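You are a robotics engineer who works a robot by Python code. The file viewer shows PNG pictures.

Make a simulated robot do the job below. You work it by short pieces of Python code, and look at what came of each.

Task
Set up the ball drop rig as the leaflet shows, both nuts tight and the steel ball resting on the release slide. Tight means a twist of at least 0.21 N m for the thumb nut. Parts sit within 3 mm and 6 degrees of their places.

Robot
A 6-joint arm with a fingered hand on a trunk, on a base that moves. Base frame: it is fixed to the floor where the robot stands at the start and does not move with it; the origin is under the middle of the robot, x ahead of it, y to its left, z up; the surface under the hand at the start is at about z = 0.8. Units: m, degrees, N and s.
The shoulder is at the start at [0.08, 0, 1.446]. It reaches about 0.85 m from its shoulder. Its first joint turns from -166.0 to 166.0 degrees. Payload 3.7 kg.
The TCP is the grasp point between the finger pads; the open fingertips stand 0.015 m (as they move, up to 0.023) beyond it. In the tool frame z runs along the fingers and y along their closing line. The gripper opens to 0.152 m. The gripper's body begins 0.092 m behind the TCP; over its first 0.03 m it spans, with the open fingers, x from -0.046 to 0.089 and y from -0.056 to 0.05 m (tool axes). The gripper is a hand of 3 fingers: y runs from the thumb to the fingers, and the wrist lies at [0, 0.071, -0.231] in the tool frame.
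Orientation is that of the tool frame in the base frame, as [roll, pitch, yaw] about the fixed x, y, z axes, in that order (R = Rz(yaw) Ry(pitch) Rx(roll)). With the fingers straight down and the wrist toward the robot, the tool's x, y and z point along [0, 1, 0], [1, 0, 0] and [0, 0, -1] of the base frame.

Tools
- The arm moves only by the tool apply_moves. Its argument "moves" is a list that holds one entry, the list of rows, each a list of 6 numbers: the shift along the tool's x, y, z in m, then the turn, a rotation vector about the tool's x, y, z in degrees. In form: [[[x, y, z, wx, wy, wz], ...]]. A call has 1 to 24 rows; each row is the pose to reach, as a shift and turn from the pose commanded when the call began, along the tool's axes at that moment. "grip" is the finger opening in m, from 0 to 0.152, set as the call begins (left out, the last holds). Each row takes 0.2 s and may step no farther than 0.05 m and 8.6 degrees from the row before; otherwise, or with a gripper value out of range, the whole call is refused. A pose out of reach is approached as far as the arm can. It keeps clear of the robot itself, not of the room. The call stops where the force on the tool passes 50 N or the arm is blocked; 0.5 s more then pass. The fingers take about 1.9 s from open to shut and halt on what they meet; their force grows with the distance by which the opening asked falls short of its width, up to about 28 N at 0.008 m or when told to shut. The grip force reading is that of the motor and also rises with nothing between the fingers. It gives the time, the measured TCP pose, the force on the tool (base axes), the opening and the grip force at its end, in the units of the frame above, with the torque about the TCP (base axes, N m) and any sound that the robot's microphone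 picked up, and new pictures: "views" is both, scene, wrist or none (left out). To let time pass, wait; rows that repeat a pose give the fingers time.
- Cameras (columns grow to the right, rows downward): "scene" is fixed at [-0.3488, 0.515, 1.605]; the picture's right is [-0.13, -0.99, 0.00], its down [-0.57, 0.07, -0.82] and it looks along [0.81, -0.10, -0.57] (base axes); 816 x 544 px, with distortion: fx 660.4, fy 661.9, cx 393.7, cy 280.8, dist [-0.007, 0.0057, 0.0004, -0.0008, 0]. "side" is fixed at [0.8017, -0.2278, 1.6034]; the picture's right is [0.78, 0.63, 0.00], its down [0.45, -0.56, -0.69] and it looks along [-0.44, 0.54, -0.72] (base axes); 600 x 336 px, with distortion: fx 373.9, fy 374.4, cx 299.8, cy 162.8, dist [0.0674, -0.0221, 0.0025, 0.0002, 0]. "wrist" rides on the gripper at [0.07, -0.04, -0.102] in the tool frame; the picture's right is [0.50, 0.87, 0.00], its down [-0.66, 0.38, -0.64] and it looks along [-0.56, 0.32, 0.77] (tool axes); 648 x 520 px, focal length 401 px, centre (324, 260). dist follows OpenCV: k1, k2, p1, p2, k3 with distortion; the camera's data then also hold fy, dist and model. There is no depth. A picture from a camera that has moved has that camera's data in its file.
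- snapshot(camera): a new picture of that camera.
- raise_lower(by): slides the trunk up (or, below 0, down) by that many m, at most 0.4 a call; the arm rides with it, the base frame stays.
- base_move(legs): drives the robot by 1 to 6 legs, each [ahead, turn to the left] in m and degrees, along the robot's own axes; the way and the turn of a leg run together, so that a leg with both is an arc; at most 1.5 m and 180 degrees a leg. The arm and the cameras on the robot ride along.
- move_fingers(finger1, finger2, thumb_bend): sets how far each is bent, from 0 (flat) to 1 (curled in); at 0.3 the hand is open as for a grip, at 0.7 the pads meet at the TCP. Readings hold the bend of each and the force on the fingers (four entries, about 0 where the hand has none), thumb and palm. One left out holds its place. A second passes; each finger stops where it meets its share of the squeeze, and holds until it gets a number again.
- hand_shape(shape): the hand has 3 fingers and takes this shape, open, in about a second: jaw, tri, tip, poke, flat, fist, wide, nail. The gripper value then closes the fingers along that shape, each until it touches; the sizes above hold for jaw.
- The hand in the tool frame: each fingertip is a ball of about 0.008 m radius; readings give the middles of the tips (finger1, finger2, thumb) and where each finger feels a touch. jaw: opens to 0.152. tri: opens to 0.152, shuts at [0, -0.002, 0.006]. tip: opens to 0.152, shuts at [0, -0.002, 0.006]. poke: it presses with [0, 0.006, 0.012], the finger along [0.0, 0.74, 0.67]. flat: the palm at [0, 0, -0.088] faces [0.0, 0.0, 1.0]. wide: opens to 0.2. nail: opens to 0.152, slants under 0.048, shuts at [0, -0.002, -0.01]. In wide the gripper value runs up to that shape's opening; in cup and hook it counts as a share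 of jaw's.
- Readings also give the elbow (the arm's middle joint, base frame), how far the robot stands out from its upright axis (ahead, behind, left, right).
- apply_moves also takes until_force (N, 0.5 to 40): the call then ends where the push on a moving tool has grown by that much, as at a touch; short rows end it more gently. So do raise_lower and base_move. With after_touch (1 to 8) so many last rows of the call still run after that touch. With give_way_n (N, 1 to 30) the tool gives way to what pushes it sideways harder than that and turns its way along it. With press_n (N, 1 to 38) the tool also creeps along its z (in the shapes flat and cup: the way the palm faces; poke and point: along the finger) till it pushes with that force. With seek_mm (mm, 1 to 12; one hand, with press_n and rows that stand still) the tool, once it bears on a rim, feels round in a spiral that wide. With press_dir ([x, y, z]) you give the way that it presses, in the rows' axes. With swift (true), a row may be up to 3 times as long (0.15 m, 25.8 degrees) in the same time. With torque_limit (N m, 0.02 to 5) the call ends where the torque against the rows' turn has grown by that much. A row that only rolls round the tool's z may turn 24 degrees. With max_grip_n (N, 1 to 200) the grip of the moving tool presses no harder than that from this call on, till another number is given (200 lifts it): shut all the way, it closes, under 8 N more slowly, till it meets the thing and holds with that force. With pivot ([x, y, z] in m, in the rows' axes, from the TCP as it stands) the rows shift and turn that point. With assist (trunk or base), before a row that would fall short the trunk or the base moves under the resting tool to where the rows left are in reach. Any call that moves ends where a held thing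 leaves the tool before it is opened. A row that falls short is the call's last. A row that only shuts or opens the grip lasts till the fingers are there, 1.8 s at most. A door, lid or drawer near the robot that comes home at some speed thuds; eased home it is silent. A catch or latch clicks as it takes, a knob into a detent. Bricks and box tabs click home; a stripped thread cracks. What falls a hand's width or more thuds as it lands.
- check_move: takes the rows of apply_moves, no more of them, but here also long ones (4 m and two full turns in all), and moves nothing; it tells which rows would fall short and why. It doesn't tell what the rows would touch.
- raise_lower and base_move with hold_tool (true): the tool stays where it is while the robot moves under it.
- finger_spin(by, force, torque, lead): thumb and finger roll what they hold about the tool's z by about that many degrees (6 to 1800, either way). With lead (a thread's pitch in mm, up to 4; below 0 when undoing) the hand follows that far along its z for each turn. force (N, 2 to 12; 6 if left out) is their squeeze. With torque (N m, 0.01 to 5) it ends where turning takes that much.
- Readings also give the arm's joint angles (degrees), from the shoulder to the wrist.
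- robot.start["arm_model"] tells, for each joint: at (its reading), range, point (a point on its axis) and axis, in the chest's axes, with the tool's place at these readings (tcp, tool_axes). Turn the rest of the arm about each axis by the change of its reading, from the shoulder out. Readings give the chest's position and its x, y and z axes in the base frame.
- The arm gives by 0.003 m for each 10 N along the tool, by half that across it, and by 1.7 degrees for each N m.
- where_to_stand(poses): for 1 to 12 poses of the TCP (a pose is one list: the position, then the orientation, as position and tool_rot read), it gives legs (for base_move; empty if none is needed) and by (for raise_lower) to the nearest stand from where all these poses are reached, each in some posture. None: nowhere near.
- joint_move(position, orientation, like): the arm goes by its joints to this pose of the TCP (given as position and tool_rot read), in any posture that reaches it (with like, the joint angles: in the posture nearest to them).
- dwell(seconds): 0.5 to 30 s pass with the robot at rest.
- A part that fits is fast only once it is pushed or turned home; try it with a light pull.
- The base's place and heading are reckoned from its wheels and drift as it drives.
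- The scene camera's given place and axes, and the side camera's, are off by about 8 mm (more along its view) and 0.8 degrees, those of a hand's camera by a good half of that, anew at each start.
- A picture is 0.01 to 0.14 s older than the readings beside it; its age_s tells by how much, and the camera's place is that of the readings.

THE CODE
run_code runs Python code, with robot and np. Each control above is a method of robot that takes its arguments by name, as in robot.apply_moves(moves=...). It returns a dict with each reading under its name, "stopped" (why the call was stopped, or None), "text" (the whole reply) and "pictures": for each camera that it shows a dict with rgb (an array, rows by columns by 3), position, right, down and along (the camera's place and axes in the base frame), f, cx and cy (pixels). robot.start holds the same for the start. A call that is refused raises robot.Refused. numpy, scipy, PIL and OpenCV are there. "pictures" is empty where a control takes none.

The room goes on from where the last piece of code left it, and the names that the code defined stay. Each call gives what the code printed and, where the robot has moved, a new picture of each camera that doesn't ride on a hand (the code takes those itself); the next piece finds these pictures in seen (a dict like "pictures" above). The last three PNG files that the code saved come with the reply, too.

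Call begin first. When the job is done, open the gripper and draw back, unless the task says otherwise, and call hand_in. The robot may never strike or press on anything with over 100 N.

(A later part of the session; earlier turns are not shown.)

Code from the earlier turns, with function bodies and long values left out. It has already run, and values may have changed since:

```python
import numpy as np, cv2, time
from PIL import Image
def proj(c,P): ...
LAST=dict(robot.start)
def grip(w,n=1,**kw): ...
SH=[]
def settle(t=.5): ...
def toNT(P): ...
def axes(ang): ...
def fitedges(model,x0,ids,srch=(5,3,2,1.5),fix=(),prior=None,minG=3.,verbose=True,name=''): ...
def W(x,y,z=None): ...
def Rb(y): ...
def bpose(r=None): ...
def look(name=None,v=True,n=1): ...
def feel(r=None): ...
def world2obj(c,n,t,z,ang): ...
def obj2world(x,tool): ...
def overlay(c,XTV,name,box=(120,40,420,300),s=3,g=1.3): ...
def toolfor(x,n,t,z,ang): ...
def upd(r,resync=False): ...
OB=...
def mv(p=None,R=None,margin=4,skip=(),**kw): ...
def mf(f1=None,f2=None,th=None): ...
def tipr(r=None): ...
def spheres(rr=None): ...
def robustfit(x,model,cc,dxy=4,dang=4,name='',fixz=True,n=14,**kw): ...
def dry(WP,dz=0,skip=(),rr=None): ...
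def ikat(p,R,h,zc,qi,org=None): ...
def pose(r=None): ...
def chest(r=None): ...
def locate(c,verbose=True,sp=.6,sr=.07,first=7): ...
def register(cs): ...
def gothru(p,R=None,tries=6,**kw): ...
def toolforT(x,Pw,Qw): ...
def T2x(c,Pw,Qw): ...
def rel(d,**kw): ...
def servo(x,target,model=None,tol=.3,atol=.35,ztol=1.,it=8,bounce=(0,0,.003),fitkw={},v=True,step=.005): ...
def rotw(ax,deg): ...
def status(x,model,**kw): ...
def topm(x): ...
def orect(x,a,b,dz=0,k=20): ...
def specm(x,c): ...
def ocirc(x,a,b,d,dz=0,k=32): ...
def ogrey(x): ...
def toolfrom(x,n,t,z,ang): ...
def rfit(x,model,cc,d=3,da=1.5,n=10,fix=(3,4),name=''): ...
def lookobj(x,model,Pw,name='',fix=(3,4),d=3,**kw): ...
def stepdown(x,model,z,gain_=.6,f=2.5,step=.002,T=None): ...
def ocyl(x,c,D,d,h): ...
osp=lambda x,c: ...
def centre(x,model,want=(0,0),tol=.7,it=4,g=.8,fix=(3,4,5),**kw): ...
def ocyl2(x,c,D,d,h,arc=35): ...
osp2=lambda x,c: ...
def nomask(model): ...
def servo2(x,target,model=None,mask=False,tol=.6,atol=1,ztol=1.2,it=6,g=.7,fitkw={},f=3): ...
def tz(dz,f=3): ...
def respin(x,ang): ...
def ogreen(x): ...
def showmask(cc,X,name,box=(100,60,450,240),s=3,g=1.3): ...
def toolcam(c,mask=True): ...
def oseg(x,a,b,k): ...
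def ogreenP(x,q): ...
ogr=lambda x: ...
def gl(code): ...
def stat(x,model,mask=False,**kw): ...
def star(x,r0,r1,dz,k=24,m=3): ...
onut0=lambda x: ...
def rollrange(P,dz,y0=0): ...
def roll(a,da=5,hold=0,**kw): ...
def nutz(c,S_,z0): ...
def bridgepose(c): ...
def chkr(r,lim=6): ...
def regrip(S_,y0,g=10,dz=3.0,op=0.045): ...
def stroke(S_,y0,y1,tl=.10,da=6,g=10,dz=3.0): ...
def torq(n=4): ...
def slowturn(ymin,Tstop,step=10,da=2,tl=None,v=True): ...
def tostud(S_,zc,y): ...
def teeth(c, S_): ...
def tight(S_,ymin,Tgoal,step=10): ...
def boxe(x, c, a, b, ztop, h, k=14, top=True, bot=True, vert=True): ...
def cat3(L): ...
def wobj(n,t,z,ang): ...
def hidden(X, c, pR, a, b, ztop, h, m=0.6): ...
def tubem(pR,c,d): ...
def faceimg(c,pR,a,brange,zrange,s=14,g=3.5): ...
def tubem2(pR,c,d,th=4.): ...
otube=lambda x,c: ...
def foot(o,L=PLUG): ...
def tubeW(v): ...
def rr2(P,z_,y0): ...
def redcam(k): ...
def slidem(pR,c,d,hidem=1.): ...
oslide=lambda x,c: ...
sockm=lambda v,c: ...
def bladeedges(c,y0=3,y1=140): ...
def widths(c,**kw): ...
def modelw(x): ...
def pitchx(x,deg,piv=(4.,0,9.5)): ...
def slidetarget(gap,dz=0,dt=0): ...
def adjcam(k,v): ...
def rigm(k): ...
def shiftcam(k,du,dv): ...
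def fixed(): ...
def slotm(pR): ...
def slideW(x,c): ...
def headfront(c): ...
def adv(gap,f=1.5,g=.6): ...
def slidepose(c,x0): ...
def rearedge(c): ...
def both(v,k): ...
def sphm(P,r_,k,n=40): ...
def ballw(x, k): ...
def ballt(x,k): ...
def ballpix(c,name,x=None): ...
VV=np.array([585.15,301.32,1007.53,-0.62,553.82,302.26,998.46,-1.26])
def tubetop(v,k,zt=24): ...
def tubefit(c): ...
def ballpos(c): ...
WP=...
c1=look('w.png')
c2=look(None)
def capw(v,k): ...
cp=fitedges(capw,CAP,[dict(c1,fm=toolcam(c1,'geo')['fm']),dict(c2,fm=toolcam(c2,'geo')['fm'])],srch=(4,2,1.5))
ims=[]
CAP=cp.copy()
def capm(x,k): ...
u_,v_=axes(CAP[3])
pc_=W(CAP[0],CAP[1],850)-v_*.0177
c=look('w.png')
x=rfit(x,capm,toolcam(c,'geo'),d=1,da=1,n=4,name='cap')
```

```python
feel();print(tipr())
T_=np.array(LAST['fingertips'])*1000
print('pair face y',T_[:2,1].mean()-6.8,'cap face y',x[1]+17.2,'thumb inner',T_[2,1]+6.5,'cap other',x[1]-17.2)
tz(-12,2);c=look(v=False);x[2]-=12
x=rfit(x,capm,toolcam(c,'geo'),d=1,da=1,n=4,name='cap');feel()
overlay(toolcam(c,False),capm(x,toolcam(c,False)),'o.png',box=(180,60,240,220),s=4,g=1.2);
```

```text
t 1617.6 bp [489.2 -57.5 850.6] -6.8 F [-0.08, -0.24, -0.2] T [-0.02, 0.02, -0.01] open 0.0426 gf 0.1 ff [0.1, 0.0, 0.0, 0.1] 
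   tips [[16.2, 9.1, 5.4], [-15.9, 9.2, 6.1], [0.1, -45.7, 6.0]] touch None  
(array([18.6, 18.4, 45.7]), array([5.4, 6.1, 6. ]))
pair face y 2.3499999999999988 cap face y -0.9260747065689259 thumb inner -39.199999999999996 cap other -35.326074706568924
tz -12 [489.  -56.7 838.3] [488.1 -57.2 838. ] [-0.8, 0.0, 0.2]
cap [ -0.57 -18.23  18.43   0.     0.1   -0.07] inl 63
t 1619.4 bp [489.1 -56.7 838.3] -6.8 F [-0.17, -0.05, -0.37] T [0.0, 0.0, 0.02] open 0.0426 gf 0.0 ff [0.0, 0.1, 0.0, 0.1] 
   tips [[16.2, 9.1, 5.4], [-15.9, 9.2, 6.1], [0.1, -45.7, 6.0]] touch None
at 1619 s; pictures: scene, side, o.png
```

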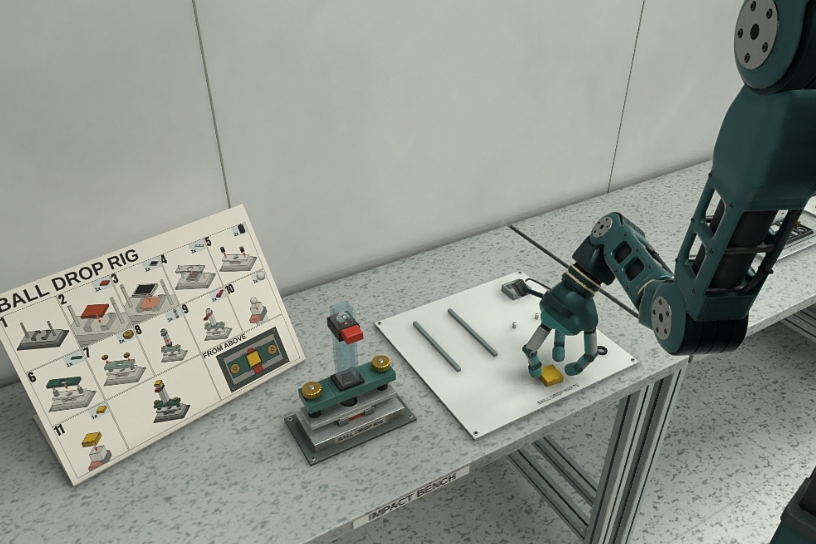

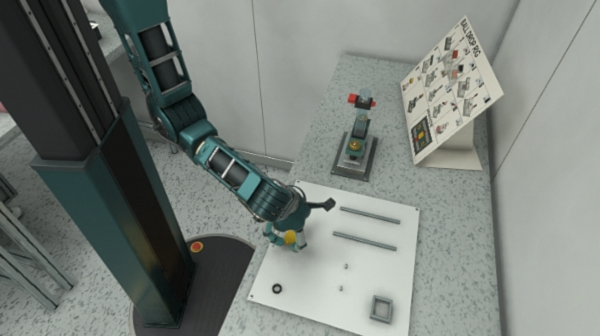

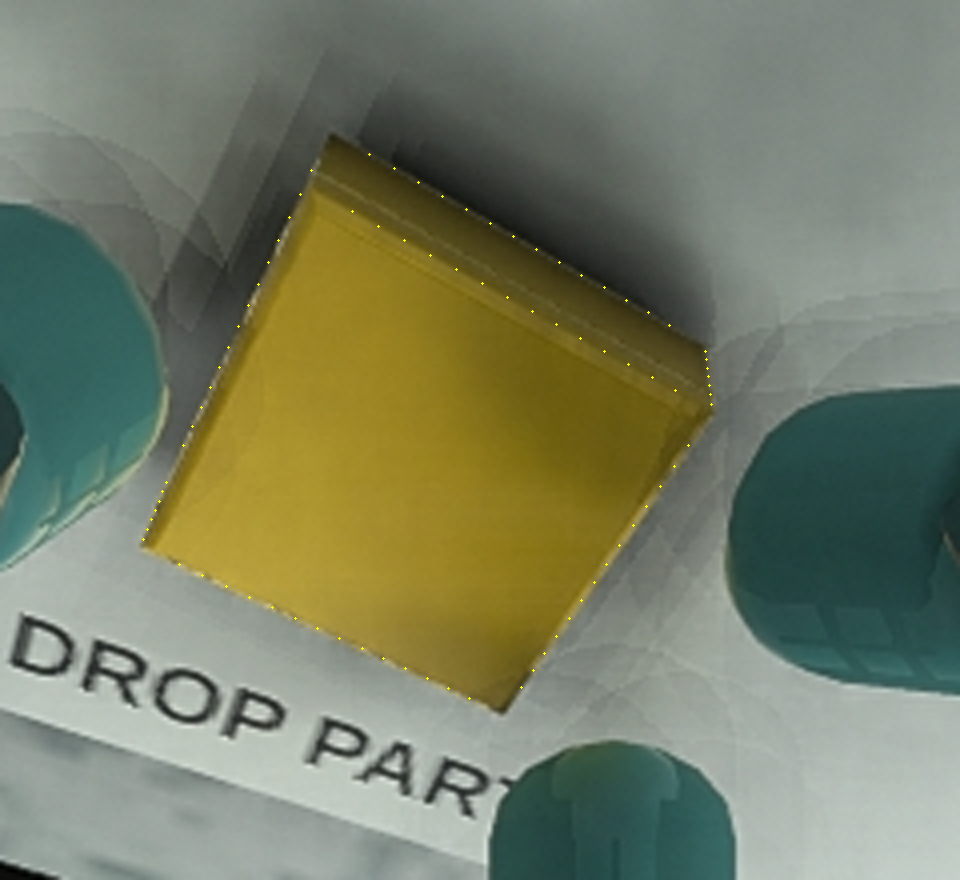

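```python
mf(.676,.676,None);settle(1.);feel();print(tipr())
c=look('w.png',v=False);x=rfit(x,capm,toolcam(c,'geo'),d=1,da=1,n=3,name='cap')
T_=np.array(LAST['fingertips'])*1000
print('pair face y',T_[:2,1].mean()-6.8,'cap face y',x[1]+17.2,'thumb inner',T_[2,1]+6.5,'cap other',x[1]-17.2)
```

```text
t 1621.3 bp [489.1 -56.7 838.3] -6.8 F [-0.21, 0.07, -0.08] T [-0.03, -0.01, -0.02] open 0.0396 gf 0.0 ff [0.0, 0.1, 0.0, 0.0] 
   tips [[12.0, 6.5, 6.8], [-11.9, 8.0, 5.5], [0.1, -45.7, 6.0]] touch None  
(array([13.6, 14.3, 45.7]), array([6.8, 5.5, 6. ]))
cap [ -0.69 -18.15  18.67   0.     0.1   -0.05] inl 60
pair face y 0.4500000000000002 cap face y -0.9461135744396678 thumb inner -39.199999999999996 cap other -35.34611357443967
at 1622 s; pictures: scene, side, w.png
```

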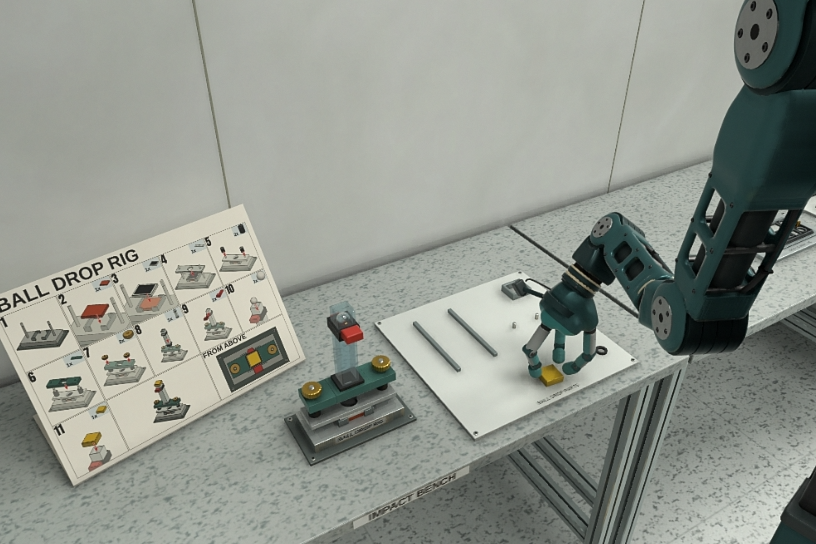

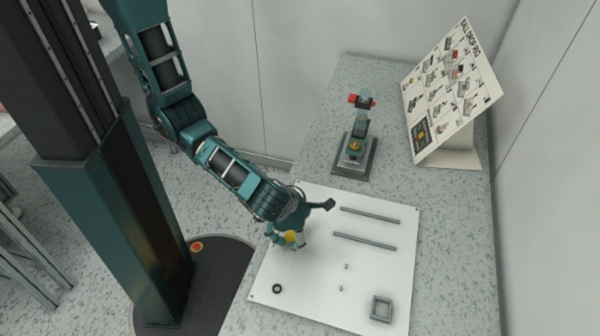

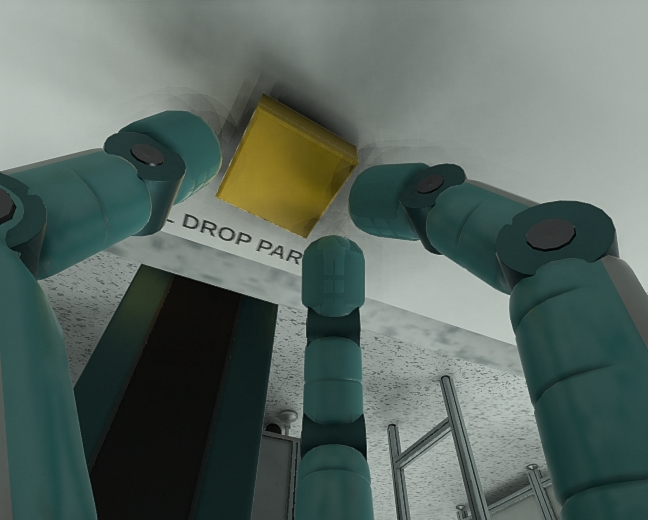

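```python
x=centre(x,capm,want=(0,-19.4),tol=.6,fix=(3,4),mask='geo')
settle();c=look(v=False);x=rfit(x,capm,toolcam(c,'geo'),d=1,da=1,n=3,name='cap')
r=tz(-(x[2]-5.5),2);settle();feel()
if not r['stopped']:
    for k in range(4):
        r=tz(-.7,1.5);settle(1.);feel()
        if r['stopped'] or LAST['mean force'][2]>.5 or LAST.get('touch'): break
c=look('w.png',v=False);x[2]=3.8;x=rfit(x,capm,toolcam(c,'geo'),d=1,da=1,n=4,name='cap')
overlay(toolcam(c,False),capm(x,toolcam(c,False)),'o.png',box=(180,60,240,220),s=4,g=1.2);
```

```text
c [ -0.19 -19.15  19.42   0.     0.1    0.08] inl 57
cap [ -0.22 -19.16  19.38   0.     0.1   -0.05] inl 55
tz -13.88255638226055 [488.  -57.6 825.5] [487.5 -58.1 824.1] [0.3, -0.1, 0.0]
t 1625.8 bp [487.9 -57.5 825.4] -6.8 F [-0.12, 0.33, 0.16] T [0.03, 0.03, -0.01] open 0.0396 gf 0.1 ff [0.0, 0.1, 0.1, 0.1] 
   tips [[12.0, 6.5, 6.8], [-11.9, 8.0, 5.5], [0.1, -45.7, 6.0]] touch None  
tz -0.7 [488.1 -58.1 824.9] [487.5 -58.1 823.4] [-0.7, -0.1, 1.2]
t 1627.5 bp [488.2 -58.2 825. ] -6.9 F [0.13, 0.11, -0.08] T [0.01, -0.02, 0.02] open 0.0396 gf 0.1 ff [0.1, 0.0, 0.1, 0.0] 
   tips [[12.0, 6.5, 6.8], [-11.9, 8.0, 5.5], [0.1, -45.7, 6.0]] touch None  
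tz -0.7 [488.2 -58.2 825. ] [487.5 -58.1 822.7] [-0.2, 0.0, 0.6]
t 1629.0 bp [488.2 -58.2 825. ] -6.9 F [-0.25, -0.07, 0.0] T [-0.02, 0.0, 0.01] open 0.0396 gf 0.0 ff [0.0, 0.1, 0.0, 0.0] 
   tips [[12.0, 6.5, 6.8], [-11.9, 8.0, 5.5], [0.1, -45.7, 6.0]] touch None  
STOP the force on the tool changed by as much as was asked; the commanded pose is now the measured one
tz -0.7 [487.6 -57.4 824.5] [487.6 -57.4 824.5] [-0.5, 0.1, 0.2]
t 1630.9 bp [487.6 -57.4 824.4] -6.9 F [-0.26, 0.08, 0.38] T [-0.01, 0.0, 0.01] open 0.0396 gf 0.6 ff [0.1, 0.1, 0.1, 0.1] 
   tips [[12.0, 6.5, 6.8], [-11.9, 8.0, 5.5], [0.1, -45.7, 6.0]] touch None  
cap [  0.65 -19.06   2.6    0.     0.1   -0.04] inl 57
at 1631 s; pictures: scene, side, w.png, o.png
```

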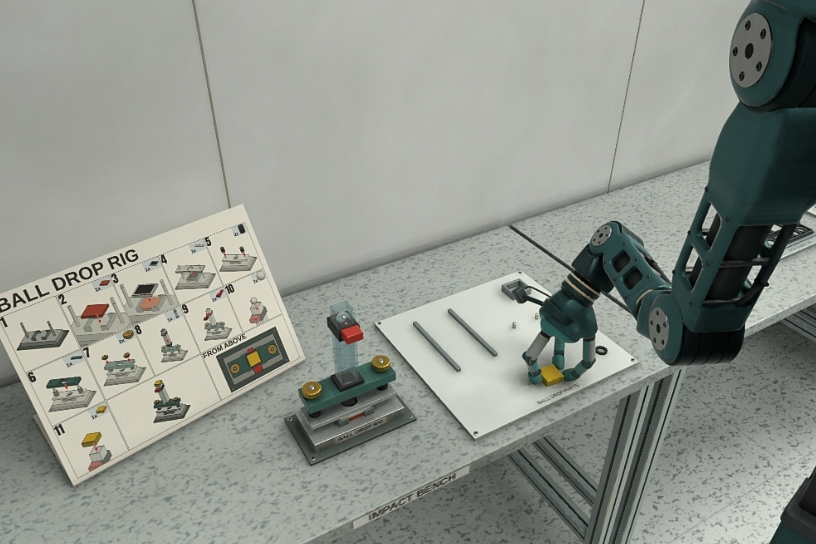

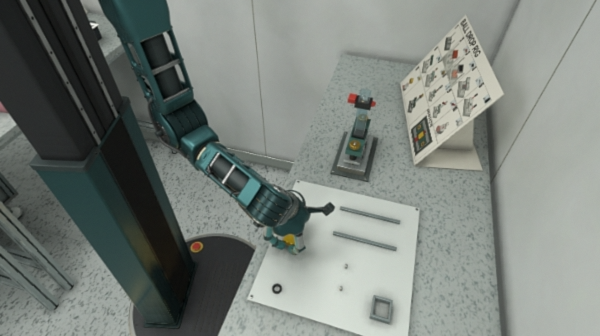

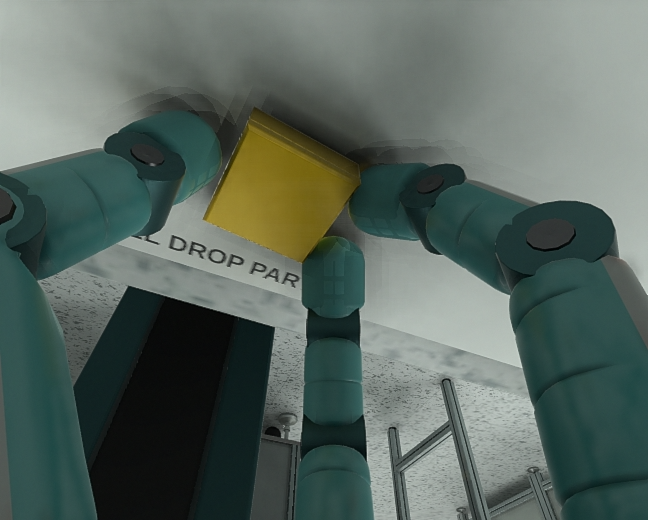

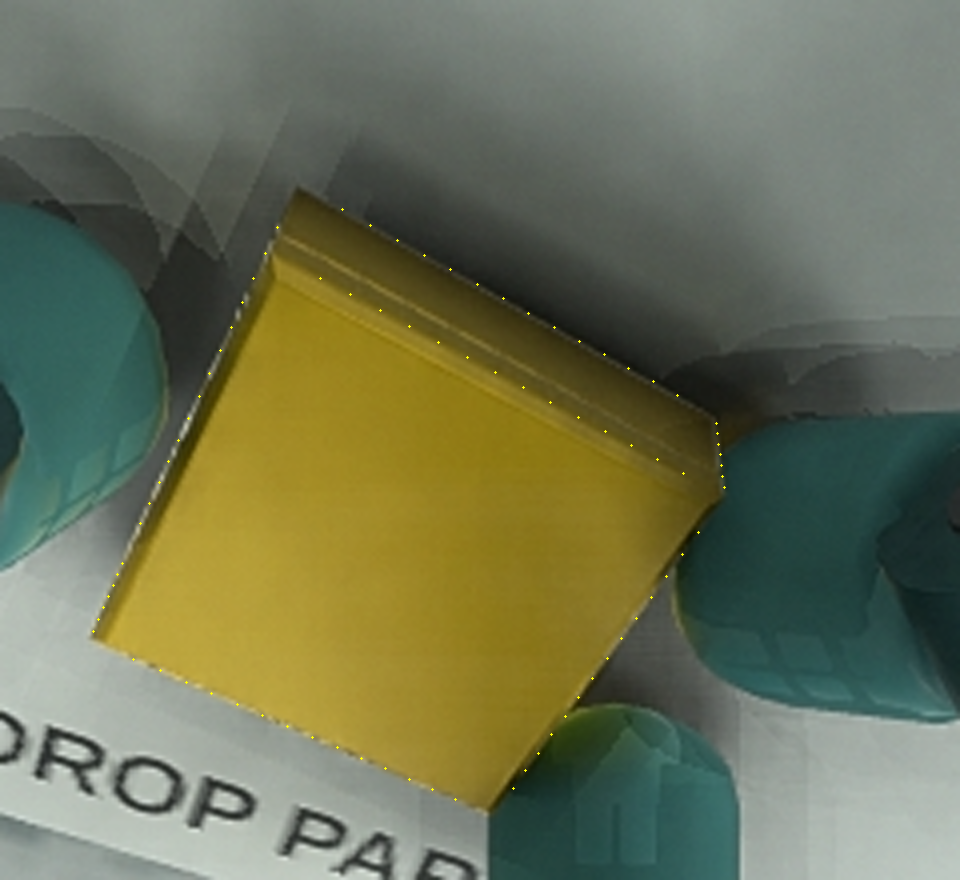

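```python
for k in range(3):
    r=tz(-.8,2);settle(1.);feel()
    if LAST['mean force'][2]>.6 or LAST.get('touch'): break
c=look('w.png',v=False);x=rfit(x,capm,toolcam(c,'geo'),d=1,da=1,n=4,name='cap')
```

```text
STOP the force on the tool changed by as much as was asked; the commanded pose is now the measured one
tz -0.8 [487.5 -57.5 825. ] [487.5 -57.5 825. ] [0.4, -0.5, 1.9]
t 1633.5 bp [487.4 -57.4 824.7] -6.9 F [-0.23, -0.37, 1.4] T [0.01, 0.04, -0.01] open 0.0399 gf 1.1 ff [0.0, 1.7, 0.0, 0.0] 
   tips [[12.6, 6.6, 6.4], [-12.7, 6.8, 5.2], [0.1, -45.7, 6.0]] touch [None, [-0.0096, 0.0072, 0.016], None]  
cap [  0.66 -19.11   2.8    0.     0.1   -0.03] inl 56
at 1634 s; pictures: scene, side, w.png
```

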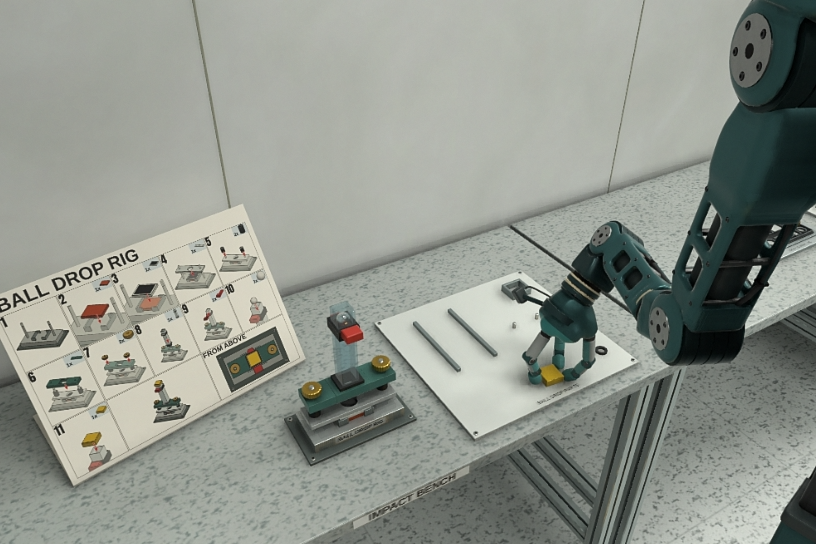

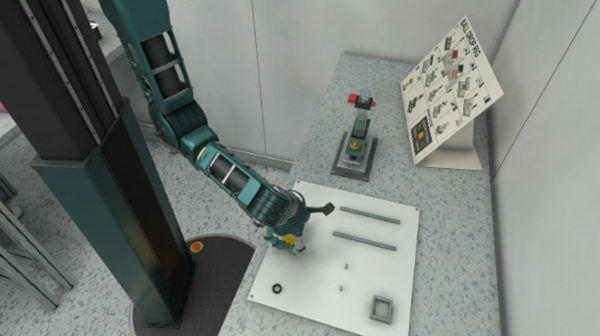

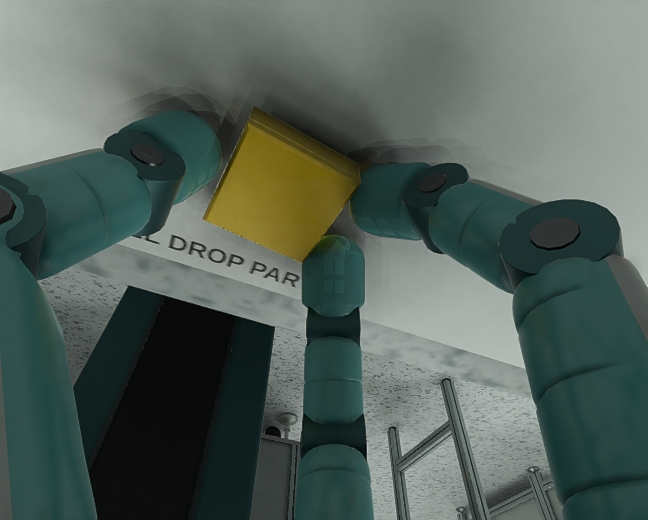

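```python
for b_ in (.52,.535,.55,.565,.58):
    mf(None,None,b_);settle();feel()
    if LAST['finger forces'][4]>4.5: break
c=look('w.png',v=False);x[1]+=2;x=rfit(x,capm,toolcam(c,'geo'),d=1,da=1,n=4,name='cap')
overlay(toolcam(c,False),capm(x,toolcam(c,False)),'o.png',box=(180,60,240,220),s=4,g=1.2);
```

```text
t 1635.8 bp [487.6 -57.6 824.7] -6.8 F [-0.17, -0.23, 0.96] T [0.0, 0.02, 0.01] open 0.0354 gf 1.7 ff [0.9, 1.6, 1.2, 0.1] 
   tips [[12.2, 7.4, 5.9], [-13.5, 6.6, 5.6], [0.0, -41.9, 5.5]] touch [[0.012, 0.0002, 0.0061], [-0.0129, 0.0051, 0.014], [0.0003, -0.0349, 0.0057]]  
t 1637.6 bp [487.7 -57.5 824.9] -6.8 F [0.54, -0.26, 1.83] T [-0.04, 0.0, 0.01] open 0.0347 gf 4.6 ff [3.8, 1.3, 2.8, 0.0] 
   tips [[11.0, 6.7, 6.5], [-12.1, 7.3, 5.5], [-0.3, -41.6, 5.3]] touch [[0.0115, 0.004, 0.0117], [-0.0121, -0.001, 0.0069], [-0.0002, -0.0354, 0.0062]]  
t 1639.0 bp [487.6 -57.3 825. ] -6.7 F [0.05, 0.0, 2.55] T [-0.01, -0.07, -0.01] open 0.0336 gf 6.0 ff [5.8, 2.0, 5.4, 0.0] 
   tips [[11.0, 6.7, 6.5], [-12.3, 6.9, 6.1], [-0.1, -39.7, 7.2]] touch [[0.0117, 0.0029, 0.0114], [-0.0137, 0.0014, 0.006], [-0.0005, -0.0342, 0.0071]]  
cap [  0.81 -16.74   2.66   0.     0.1   -0.27] inl 45
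at 1640 s; pictures: scene, side, w.png, o.png
```

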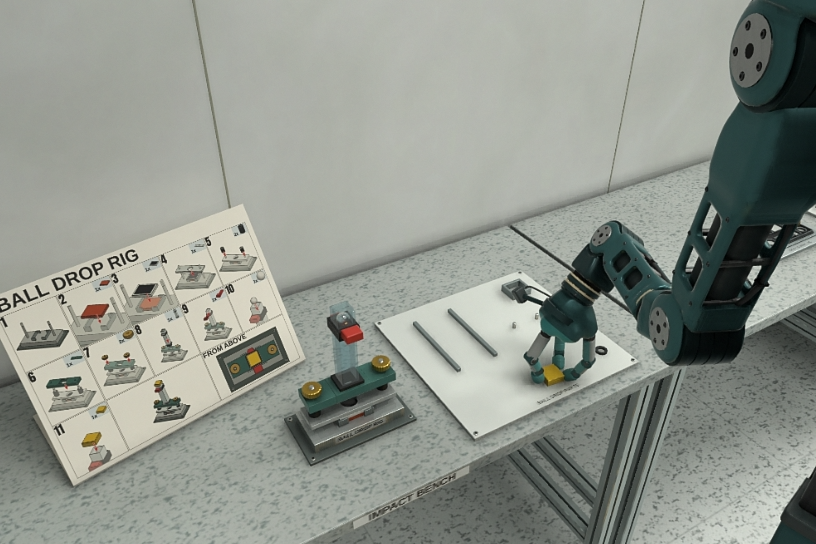

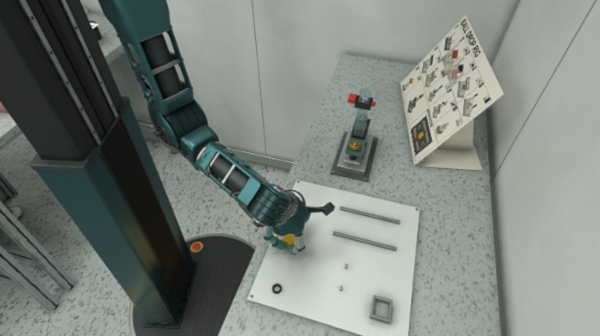

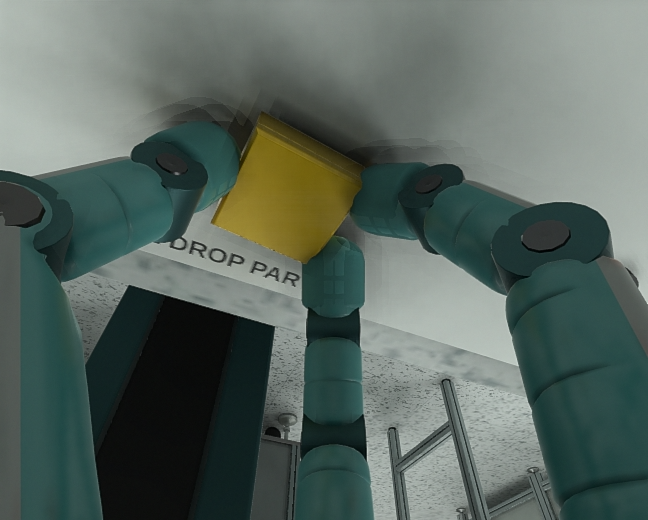

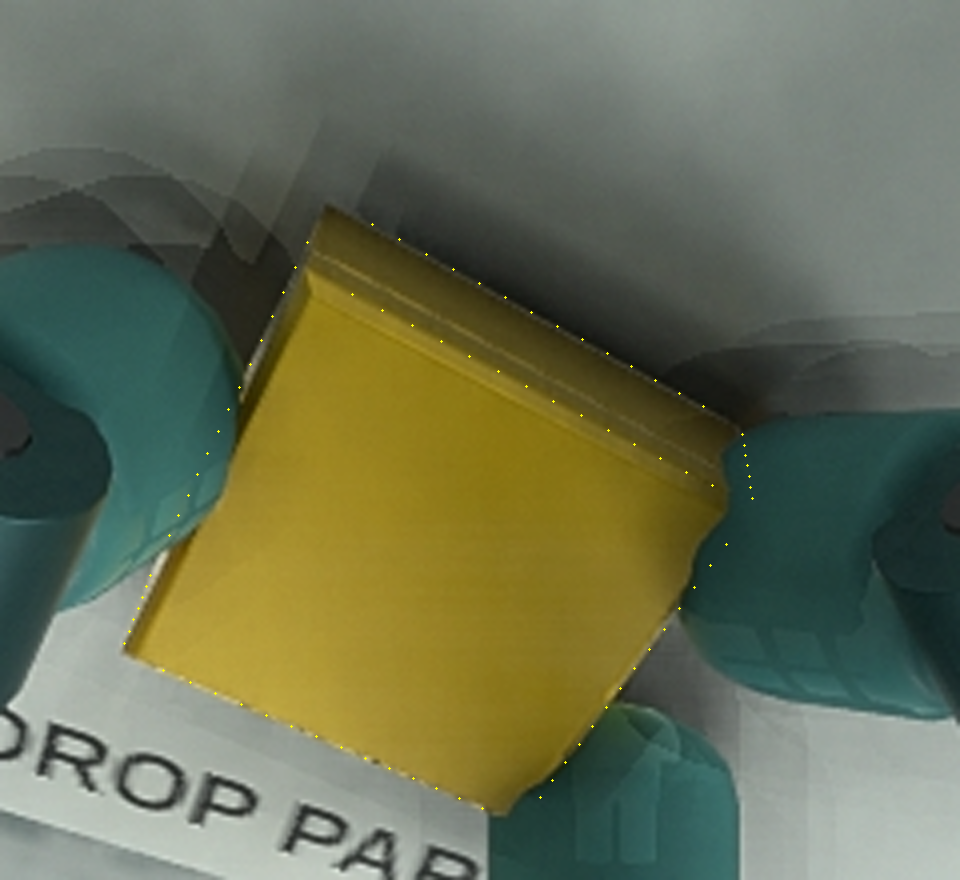

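```python
cg=c;xg=x.copy()
OB.pop('cap')
tz(6,3);settle(2.);feel();c=look('w.png',v=False)
def capm2(x,k,ch=1.2,se=2.0,h=12.,a=34.45):
    return cat3([boxe(x,k,a,a,0,h,k=18),boxe(x,k,a-2*ch,a-2*ch,ch,.01,k=18,bot=False,vert=False)])
def yel(c):
    im=cv2.GaussianBlur(c['rgb'],(0,0),.8).astype(float);r_,g_,b_=im[...,0],im[...,1],im[...,2]
    m=((g_>1.3*r_+3)&(b_>1.22*r_+3)&(b_>.86*g_)).astype(np.uint8);m=cv2.morphologyEx(m,cv2.MORPH_OPEN,np.ones((3,3)))
    return cv2.dilate(m,np.ones((7,7)))>0
for k_,nm_ in ((cg,'on tray'),(c,'lifted')):
    cc=toolcam(k_,yel(k_))
    for fx in ((3,4),(2,),()):
        print(nm_,fx,end='');y=fitedges(capm,xg,[cc],srch=(2,1.5,1.),fix=fx)
cc=toolcam(c,False)
Image.fromarray(np.hstack([overlay(cc,capm(xg,cc),None,box=(200,100,180,180),s=4,g=1.2),overlay(cc,capm(y,cc),None,box=(200,100,180,180),s=4,g=1.2)])).save('o.png')
```

```text
tz 6 [487.2 -57.1 829.2] [487.5 -57.5 831. ] [-0.4, 0.5, -1.1]
t 1642.7 bp [487.3 -57.3 829.1] -6.8 F [-0.23, 0.05, -0.14] T [-0.03, 0.0, -0.04] open 0.0337 gf 7.0 ff [3.1, 3.7, 6.9, 0.0] 
   tips [[12.5, 7.0, 6.4], [-12.3, 7.7, 6.0], [-0.1, -39.7, 7.2]] touch [[0.0131, 0.0003, 0.0071], [-0.013, 0.0011, 0.0061], [-0.0004, -0.0335, 0.0071]]  
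on tray (3, 4) [  0.78 -16.71   2.73   0.     0.1   -0.32] n [58] med px 0.12
on tray (2,) [  0.8  -16.9    2.66  -1.7    0.31  -1.09] n [61] med px 0.12
on tray () [  0.81 -16.91   2.64  -1.71   0.31  -1.1 ] n [61] med px 0.12
lifted (3, 4) [  1.01 -16.68   2.49   0.     0.1   -0.26] n [56] med px 0.19
lifted (2,) [  0.97 -16.81   2.66  -2.16  -0.56  -1.3 ] n [60] med px 0.1
lifted () [  0.92 -16.79   2.78  -2.29  -0.61  -1.38] n [60] med px 0.11
at 1643 s; pictures: scene, side, w.png, o.png
```

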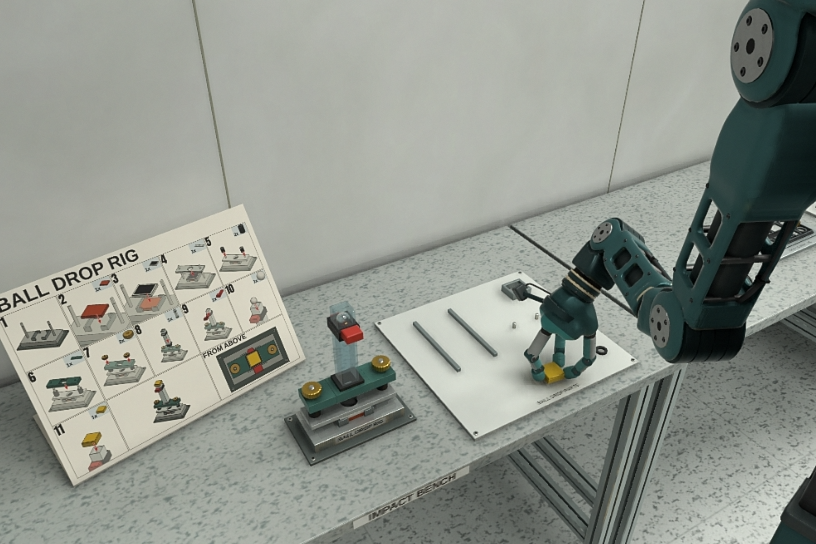

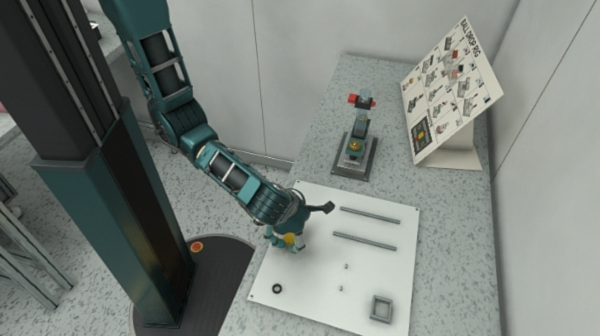

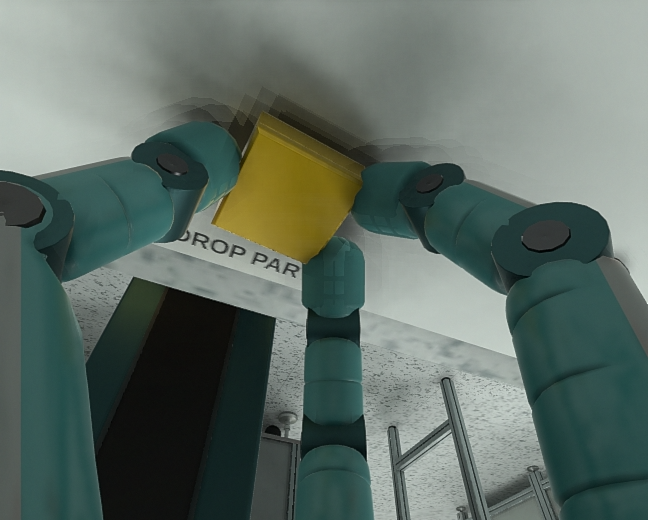

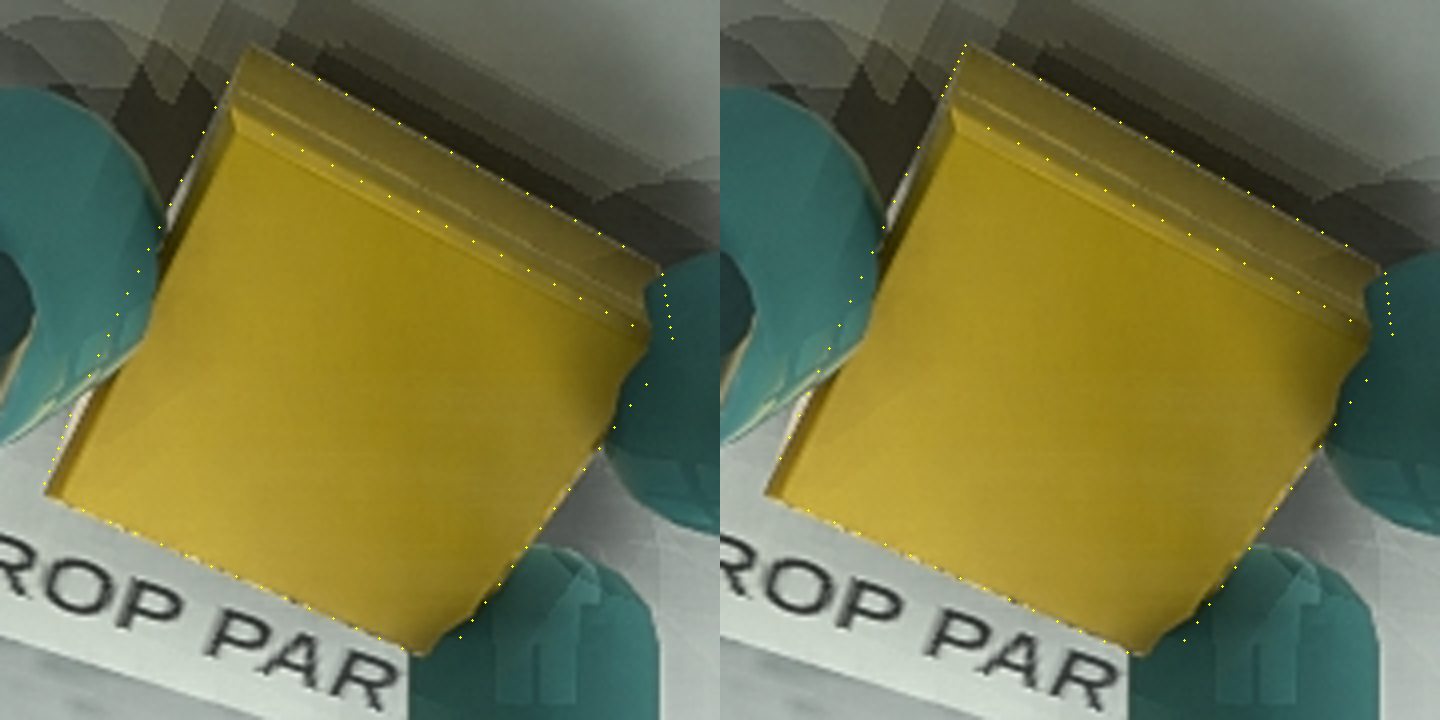

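```python
print(cg['id'],c['id'])
xl=y.copy()
cf=SH[cg['id']-1]
cc=toolcam(cf,yel(cf))
y0=fitedges(capm,[0.66,-19.11,2.8,0,.1,-.03],[cc],srch=(2,1.5,1.),fix=())
cf2=SH[cg['id']-2];cc2=toolcam(cf2,yel(cf2))
y0=fitedges(capm,[0.66,-19.11,2.8,0,.1,-.03],[cc2],srch=(2,1.5,1.),fix=())
# richer model: calibrate chamfer and seam on the flat picture
def seam(x,k,se):
    o_=list(boxe(x,k,34.45,34.45,0,se,k=18,top=False,vert=False));return o_
def capc(v,k):
    x=v[:6];ch,cz,se,h,a=v[6:11]
    return cat3([boxe(x,k,a,a,0,h,k=18),boxe(x,k,a-2*ch,a-2*ch,cz,.01,k=18,bot=False,vert=False)])
vc=fitedges(capc,np.r_[y0[:3],0,.1,y0[5],1.1,1.1,3,12,34.45],[cc],srch=(1.,.8),fix=(3,4,8,10),minG=2)
print(np.round(fitedges(capc,vc,[cc],srch=(1.,.8),fix=(6,7,8,9,10),minG=2),2))
ccl=toolcam(c,yel(c))
vl=fitedges(capc,np.r_[xl,vc[6:]],[ccl],srch=(1.,.8),fix=(6,7,8,9,10),minG=2)
Image.fromarray(np.hstack([overlay(cc,capc(vc,cc),None,box=(195,100,175,170),s=5,g=1.2),overlay(ccl,capc(vl,ccl),None,box=(200,100,175,170),s=5,g=1.2)])).save('o.png')
```

```text
473 474
 [  0.83 -19.37   2.41  -1.15   0.99  -0.41] n [72] med px 0.1
 [  0.73 -19.25   2.33  -1.05   0.88  -0.32] n [74] med px 0.12
 [  0.56 -19.09   2.84   0.     0.1    0.11   0.92   0.93   3.    12.46  34.45] n [120] med px 0.1
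 [  0.58 -19.16   2.78  -0.53   0.25  -0.07   0.92   0.93   3.    12.46  34.45] n [125] med px 0.11
[  0.58 -19.16   2.78  -0.53   0.25  -0.07   0.92   0.93   3.    12.46  34.45]
 [  0.77 -16.73   3.    -2.3   -1.48  -1.42   0.92   0.93   3.    12.46  34.45] n [110] med px 0.16
at 1643 s; pictures: o.png
```

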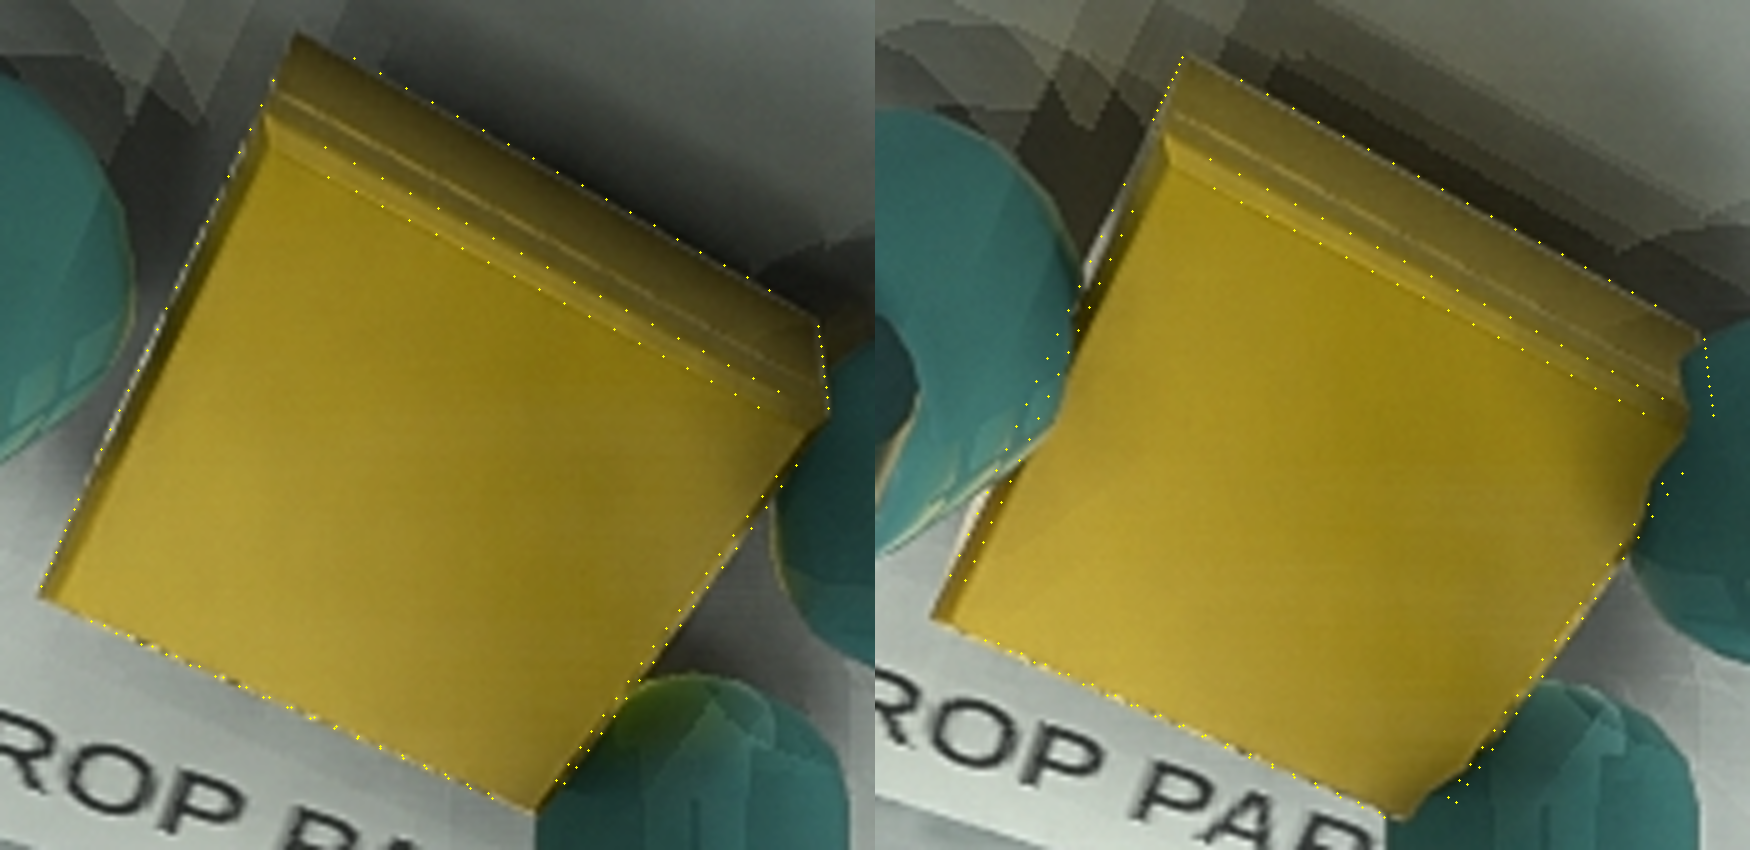

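```python
XC=np.array([.8,-16.72,2.95,-1.3,-1.1,-1.0])
r=tz((1.476-LAST['chest position'][2])*1000,4);upd(settle(),True);feel();print(LAST['chest position'])
pT,RT=toolfor(XC,585.1,301.33,1066,-.65);print(np.round(toNT(pT)*1000,1))
WP=[(W(510,-40,900),Rb(-12)),(W(560,30,970),Rb(-25)),(W(585,110,1035),Rb(-22)),(W(590,200,1075),Rb(-12)),(pT+[0,0,.006],RT),(pT-[0,0,.03],RT)]
dry(WP)
```

```text
tz 28.799999999999937 [488.5 -59.  857.7] [487.5 -57.5 859.8] [-0.3, 0.4, 0.0]
t 1646.1 bp [488.4 -58.8 857.8] -6.9 F [-0.12, 0.36, -0.31] T [0.01, -0.03, 0.01] open 0.0337 gf 7.0 ff [3.1, 3.7, 6.9, 0.0] 
   tips [[12.5, 7.0, 6.4], [-12.3, 7.7, 6.0], [-0.1, -39.7, 7.2]] touch [[0.0117, 0.0006, 0.0068], [-0.0127, 0.0007, 0.0061], [-0.0007, -0.0342, 0.0065]]  
[0.129, 0.0381, 1.4761]
[ 583.8  284.6 1068.6]
[510. -40. 900.] [  35.    1.   95.   40. -101.   87.] [('railR', 85.7), ('ring', 88.2), ('pin1', 116.0)]
[560.  30. 970.] [ 20.   5. 106.  38. -95. 117.] [('railR', 92.1), ('railL', 114.8), ('pin1', 122.6)]
[ 585.  110. 1035.] [  6.  13. 110.  35. -99. 132.] [('tube', 116.4), ('head', 124.2), ('nose', 131.6)]
[ 590.  200. 1075.] [  -6.   21.  107.   34. -102.  137.] [('tube', 49.2), ('head', 65.2), ('handle', 71.3)]
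[ 584.  285. 1075.] [-16.  26.  98.  34. -98. 133.] [('tube', 28.2), ('handle', 47.0), ('head', 51.5)]
[ 584.  285. 1039.] [-16.  24.  93.  34. -92. 130.] [('tube', 0.1), ('handle', 13.3), ('head', 16.1)]
at 1646 s; pictures: scene, side
```

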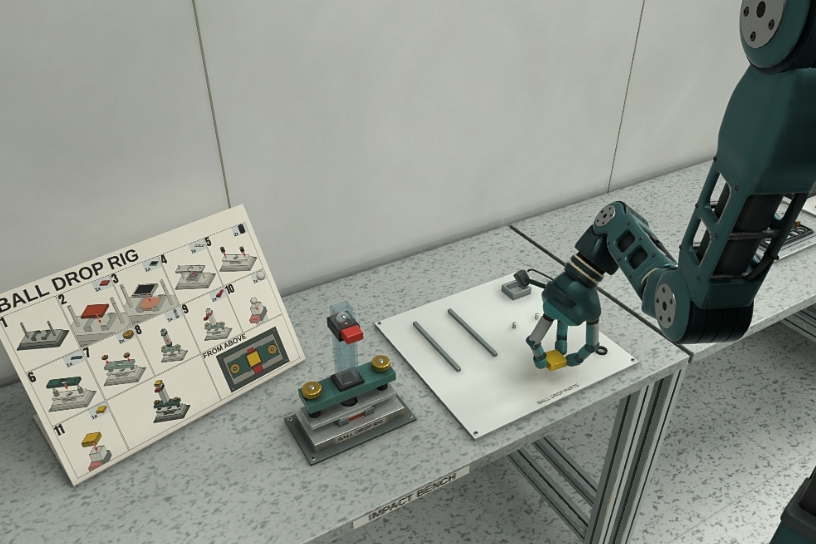

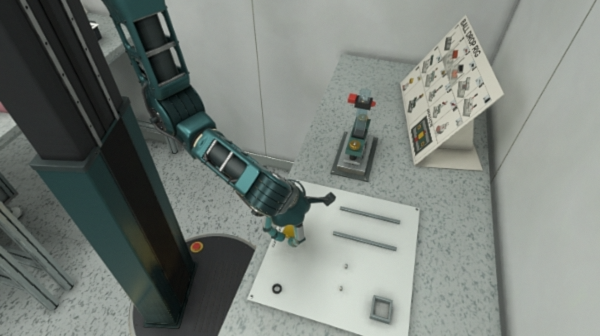

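```python
for p_,R_ in WP[:5]:
    mv(p_,R_,step=.012,astep=4);print(np.round(bpose()[0],1),LAST['finger forces'],LAST['opening'])
c=look('w.png');feel()
def capfit(c,v0=None,fix=()):
    cc=toolcam(c,yel(c));return fitedges(capc,np.r_[XC if v0 is None else v0,vc[6:]],[cc],srch=(1.5,1.,.8),fix=tuple(fix)+(6,7,8,9,10),minG=2,verbose=False)[:6]
print(np.round(capfit(c),2),np.round(capfit(c,fix=(3,4)),2));print(np.round(obj2world(capfit(c,fix=(3,4)),c['tool']),2))
def headfit(c):
    cc=toolcam(c,False);m=np.zeros(c['rgb'].shape[:2],np.uint8)
    X_=capm(XC,cc)[0];cv2.fillConvexPoly(m,cv2.convexHull(np.round(proj(cc,X_)).astype(np.int32)),1)
    m=cv2.dilate(m,np.ones((13,13)))>0
    cm=dict(c);cm['fm']=m|yel(c)
    v=fitedges(both,VV,[cm],srch=(3,1.5),fix=(2,4,5,6,7),verbose=False);return v[:4],int(fitedges.D[0][0].sum())
print(headfit(c))
overlay(c,[both(VV,c),tubetop(VV,c)],'o.png',box=(190,20,220,260),s=4,g=1.4);
```

```text
[510.4 -39.6 902. ] [3.1, 3.7, 0.0, 0.1, 6.6, 0.1] 0.0337
[561.   30.5 970.2] [3.1, 3.5, 0.0, 0.1, 6.7, 0.1] 0.0337
[ 584.8  111.  1035.9] [3.1, 3.7, 0.0, 0.0, 6.6, 0.0] 0.0337
[ 589.9  200.4 1075.9] [3.1, 3.7, 0.0, 0.1, 6.7, 0.0] 0.0337
[ 581.8  285.7 1078.1] [3.1, 3.6, 0.1, 0.1, 6.7, 0.1] 0.0337
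id 475 n 85 px 0.026 true-meas [ 0.55 -0.44 -0.72 -0.02  0.01  0.04] true-cmd [-1.2 -0.4  2.9]
t 1656.8 bp [ 582.2  285.2 1078.2] -1.7 F [0.44, 0.08, 0.24] T [0.02, -0.03, 0.03] open 0.0337 gf 7.0 ff [3.1, 3.6, 6.7, 0.0] 
   tips [[12.5, 7.0, 6.4], [-12.3, 7.7, 6.0], [-0.1, -39.7, 7.2]] touch [[0.013, 0.0009, 0.0064], [-0.0118, 0.0011, 0.0058], [-0.0002, -0.0335, 0.007]]  
[  1.02 -16.78   2.8   -1.25  -1.91  -1.04] [  1.23 -16.86   2.51  -1.3   -1.1   -1.19]
[ 584.28  301.49 1075.47   -0.41   -0.3    -0.28]
(array([ 584.8487,  301.3608, 1007.53  ,   -1.1022]), 72)
at 1657 s; pictures: scene, side, w.png, o.png
```

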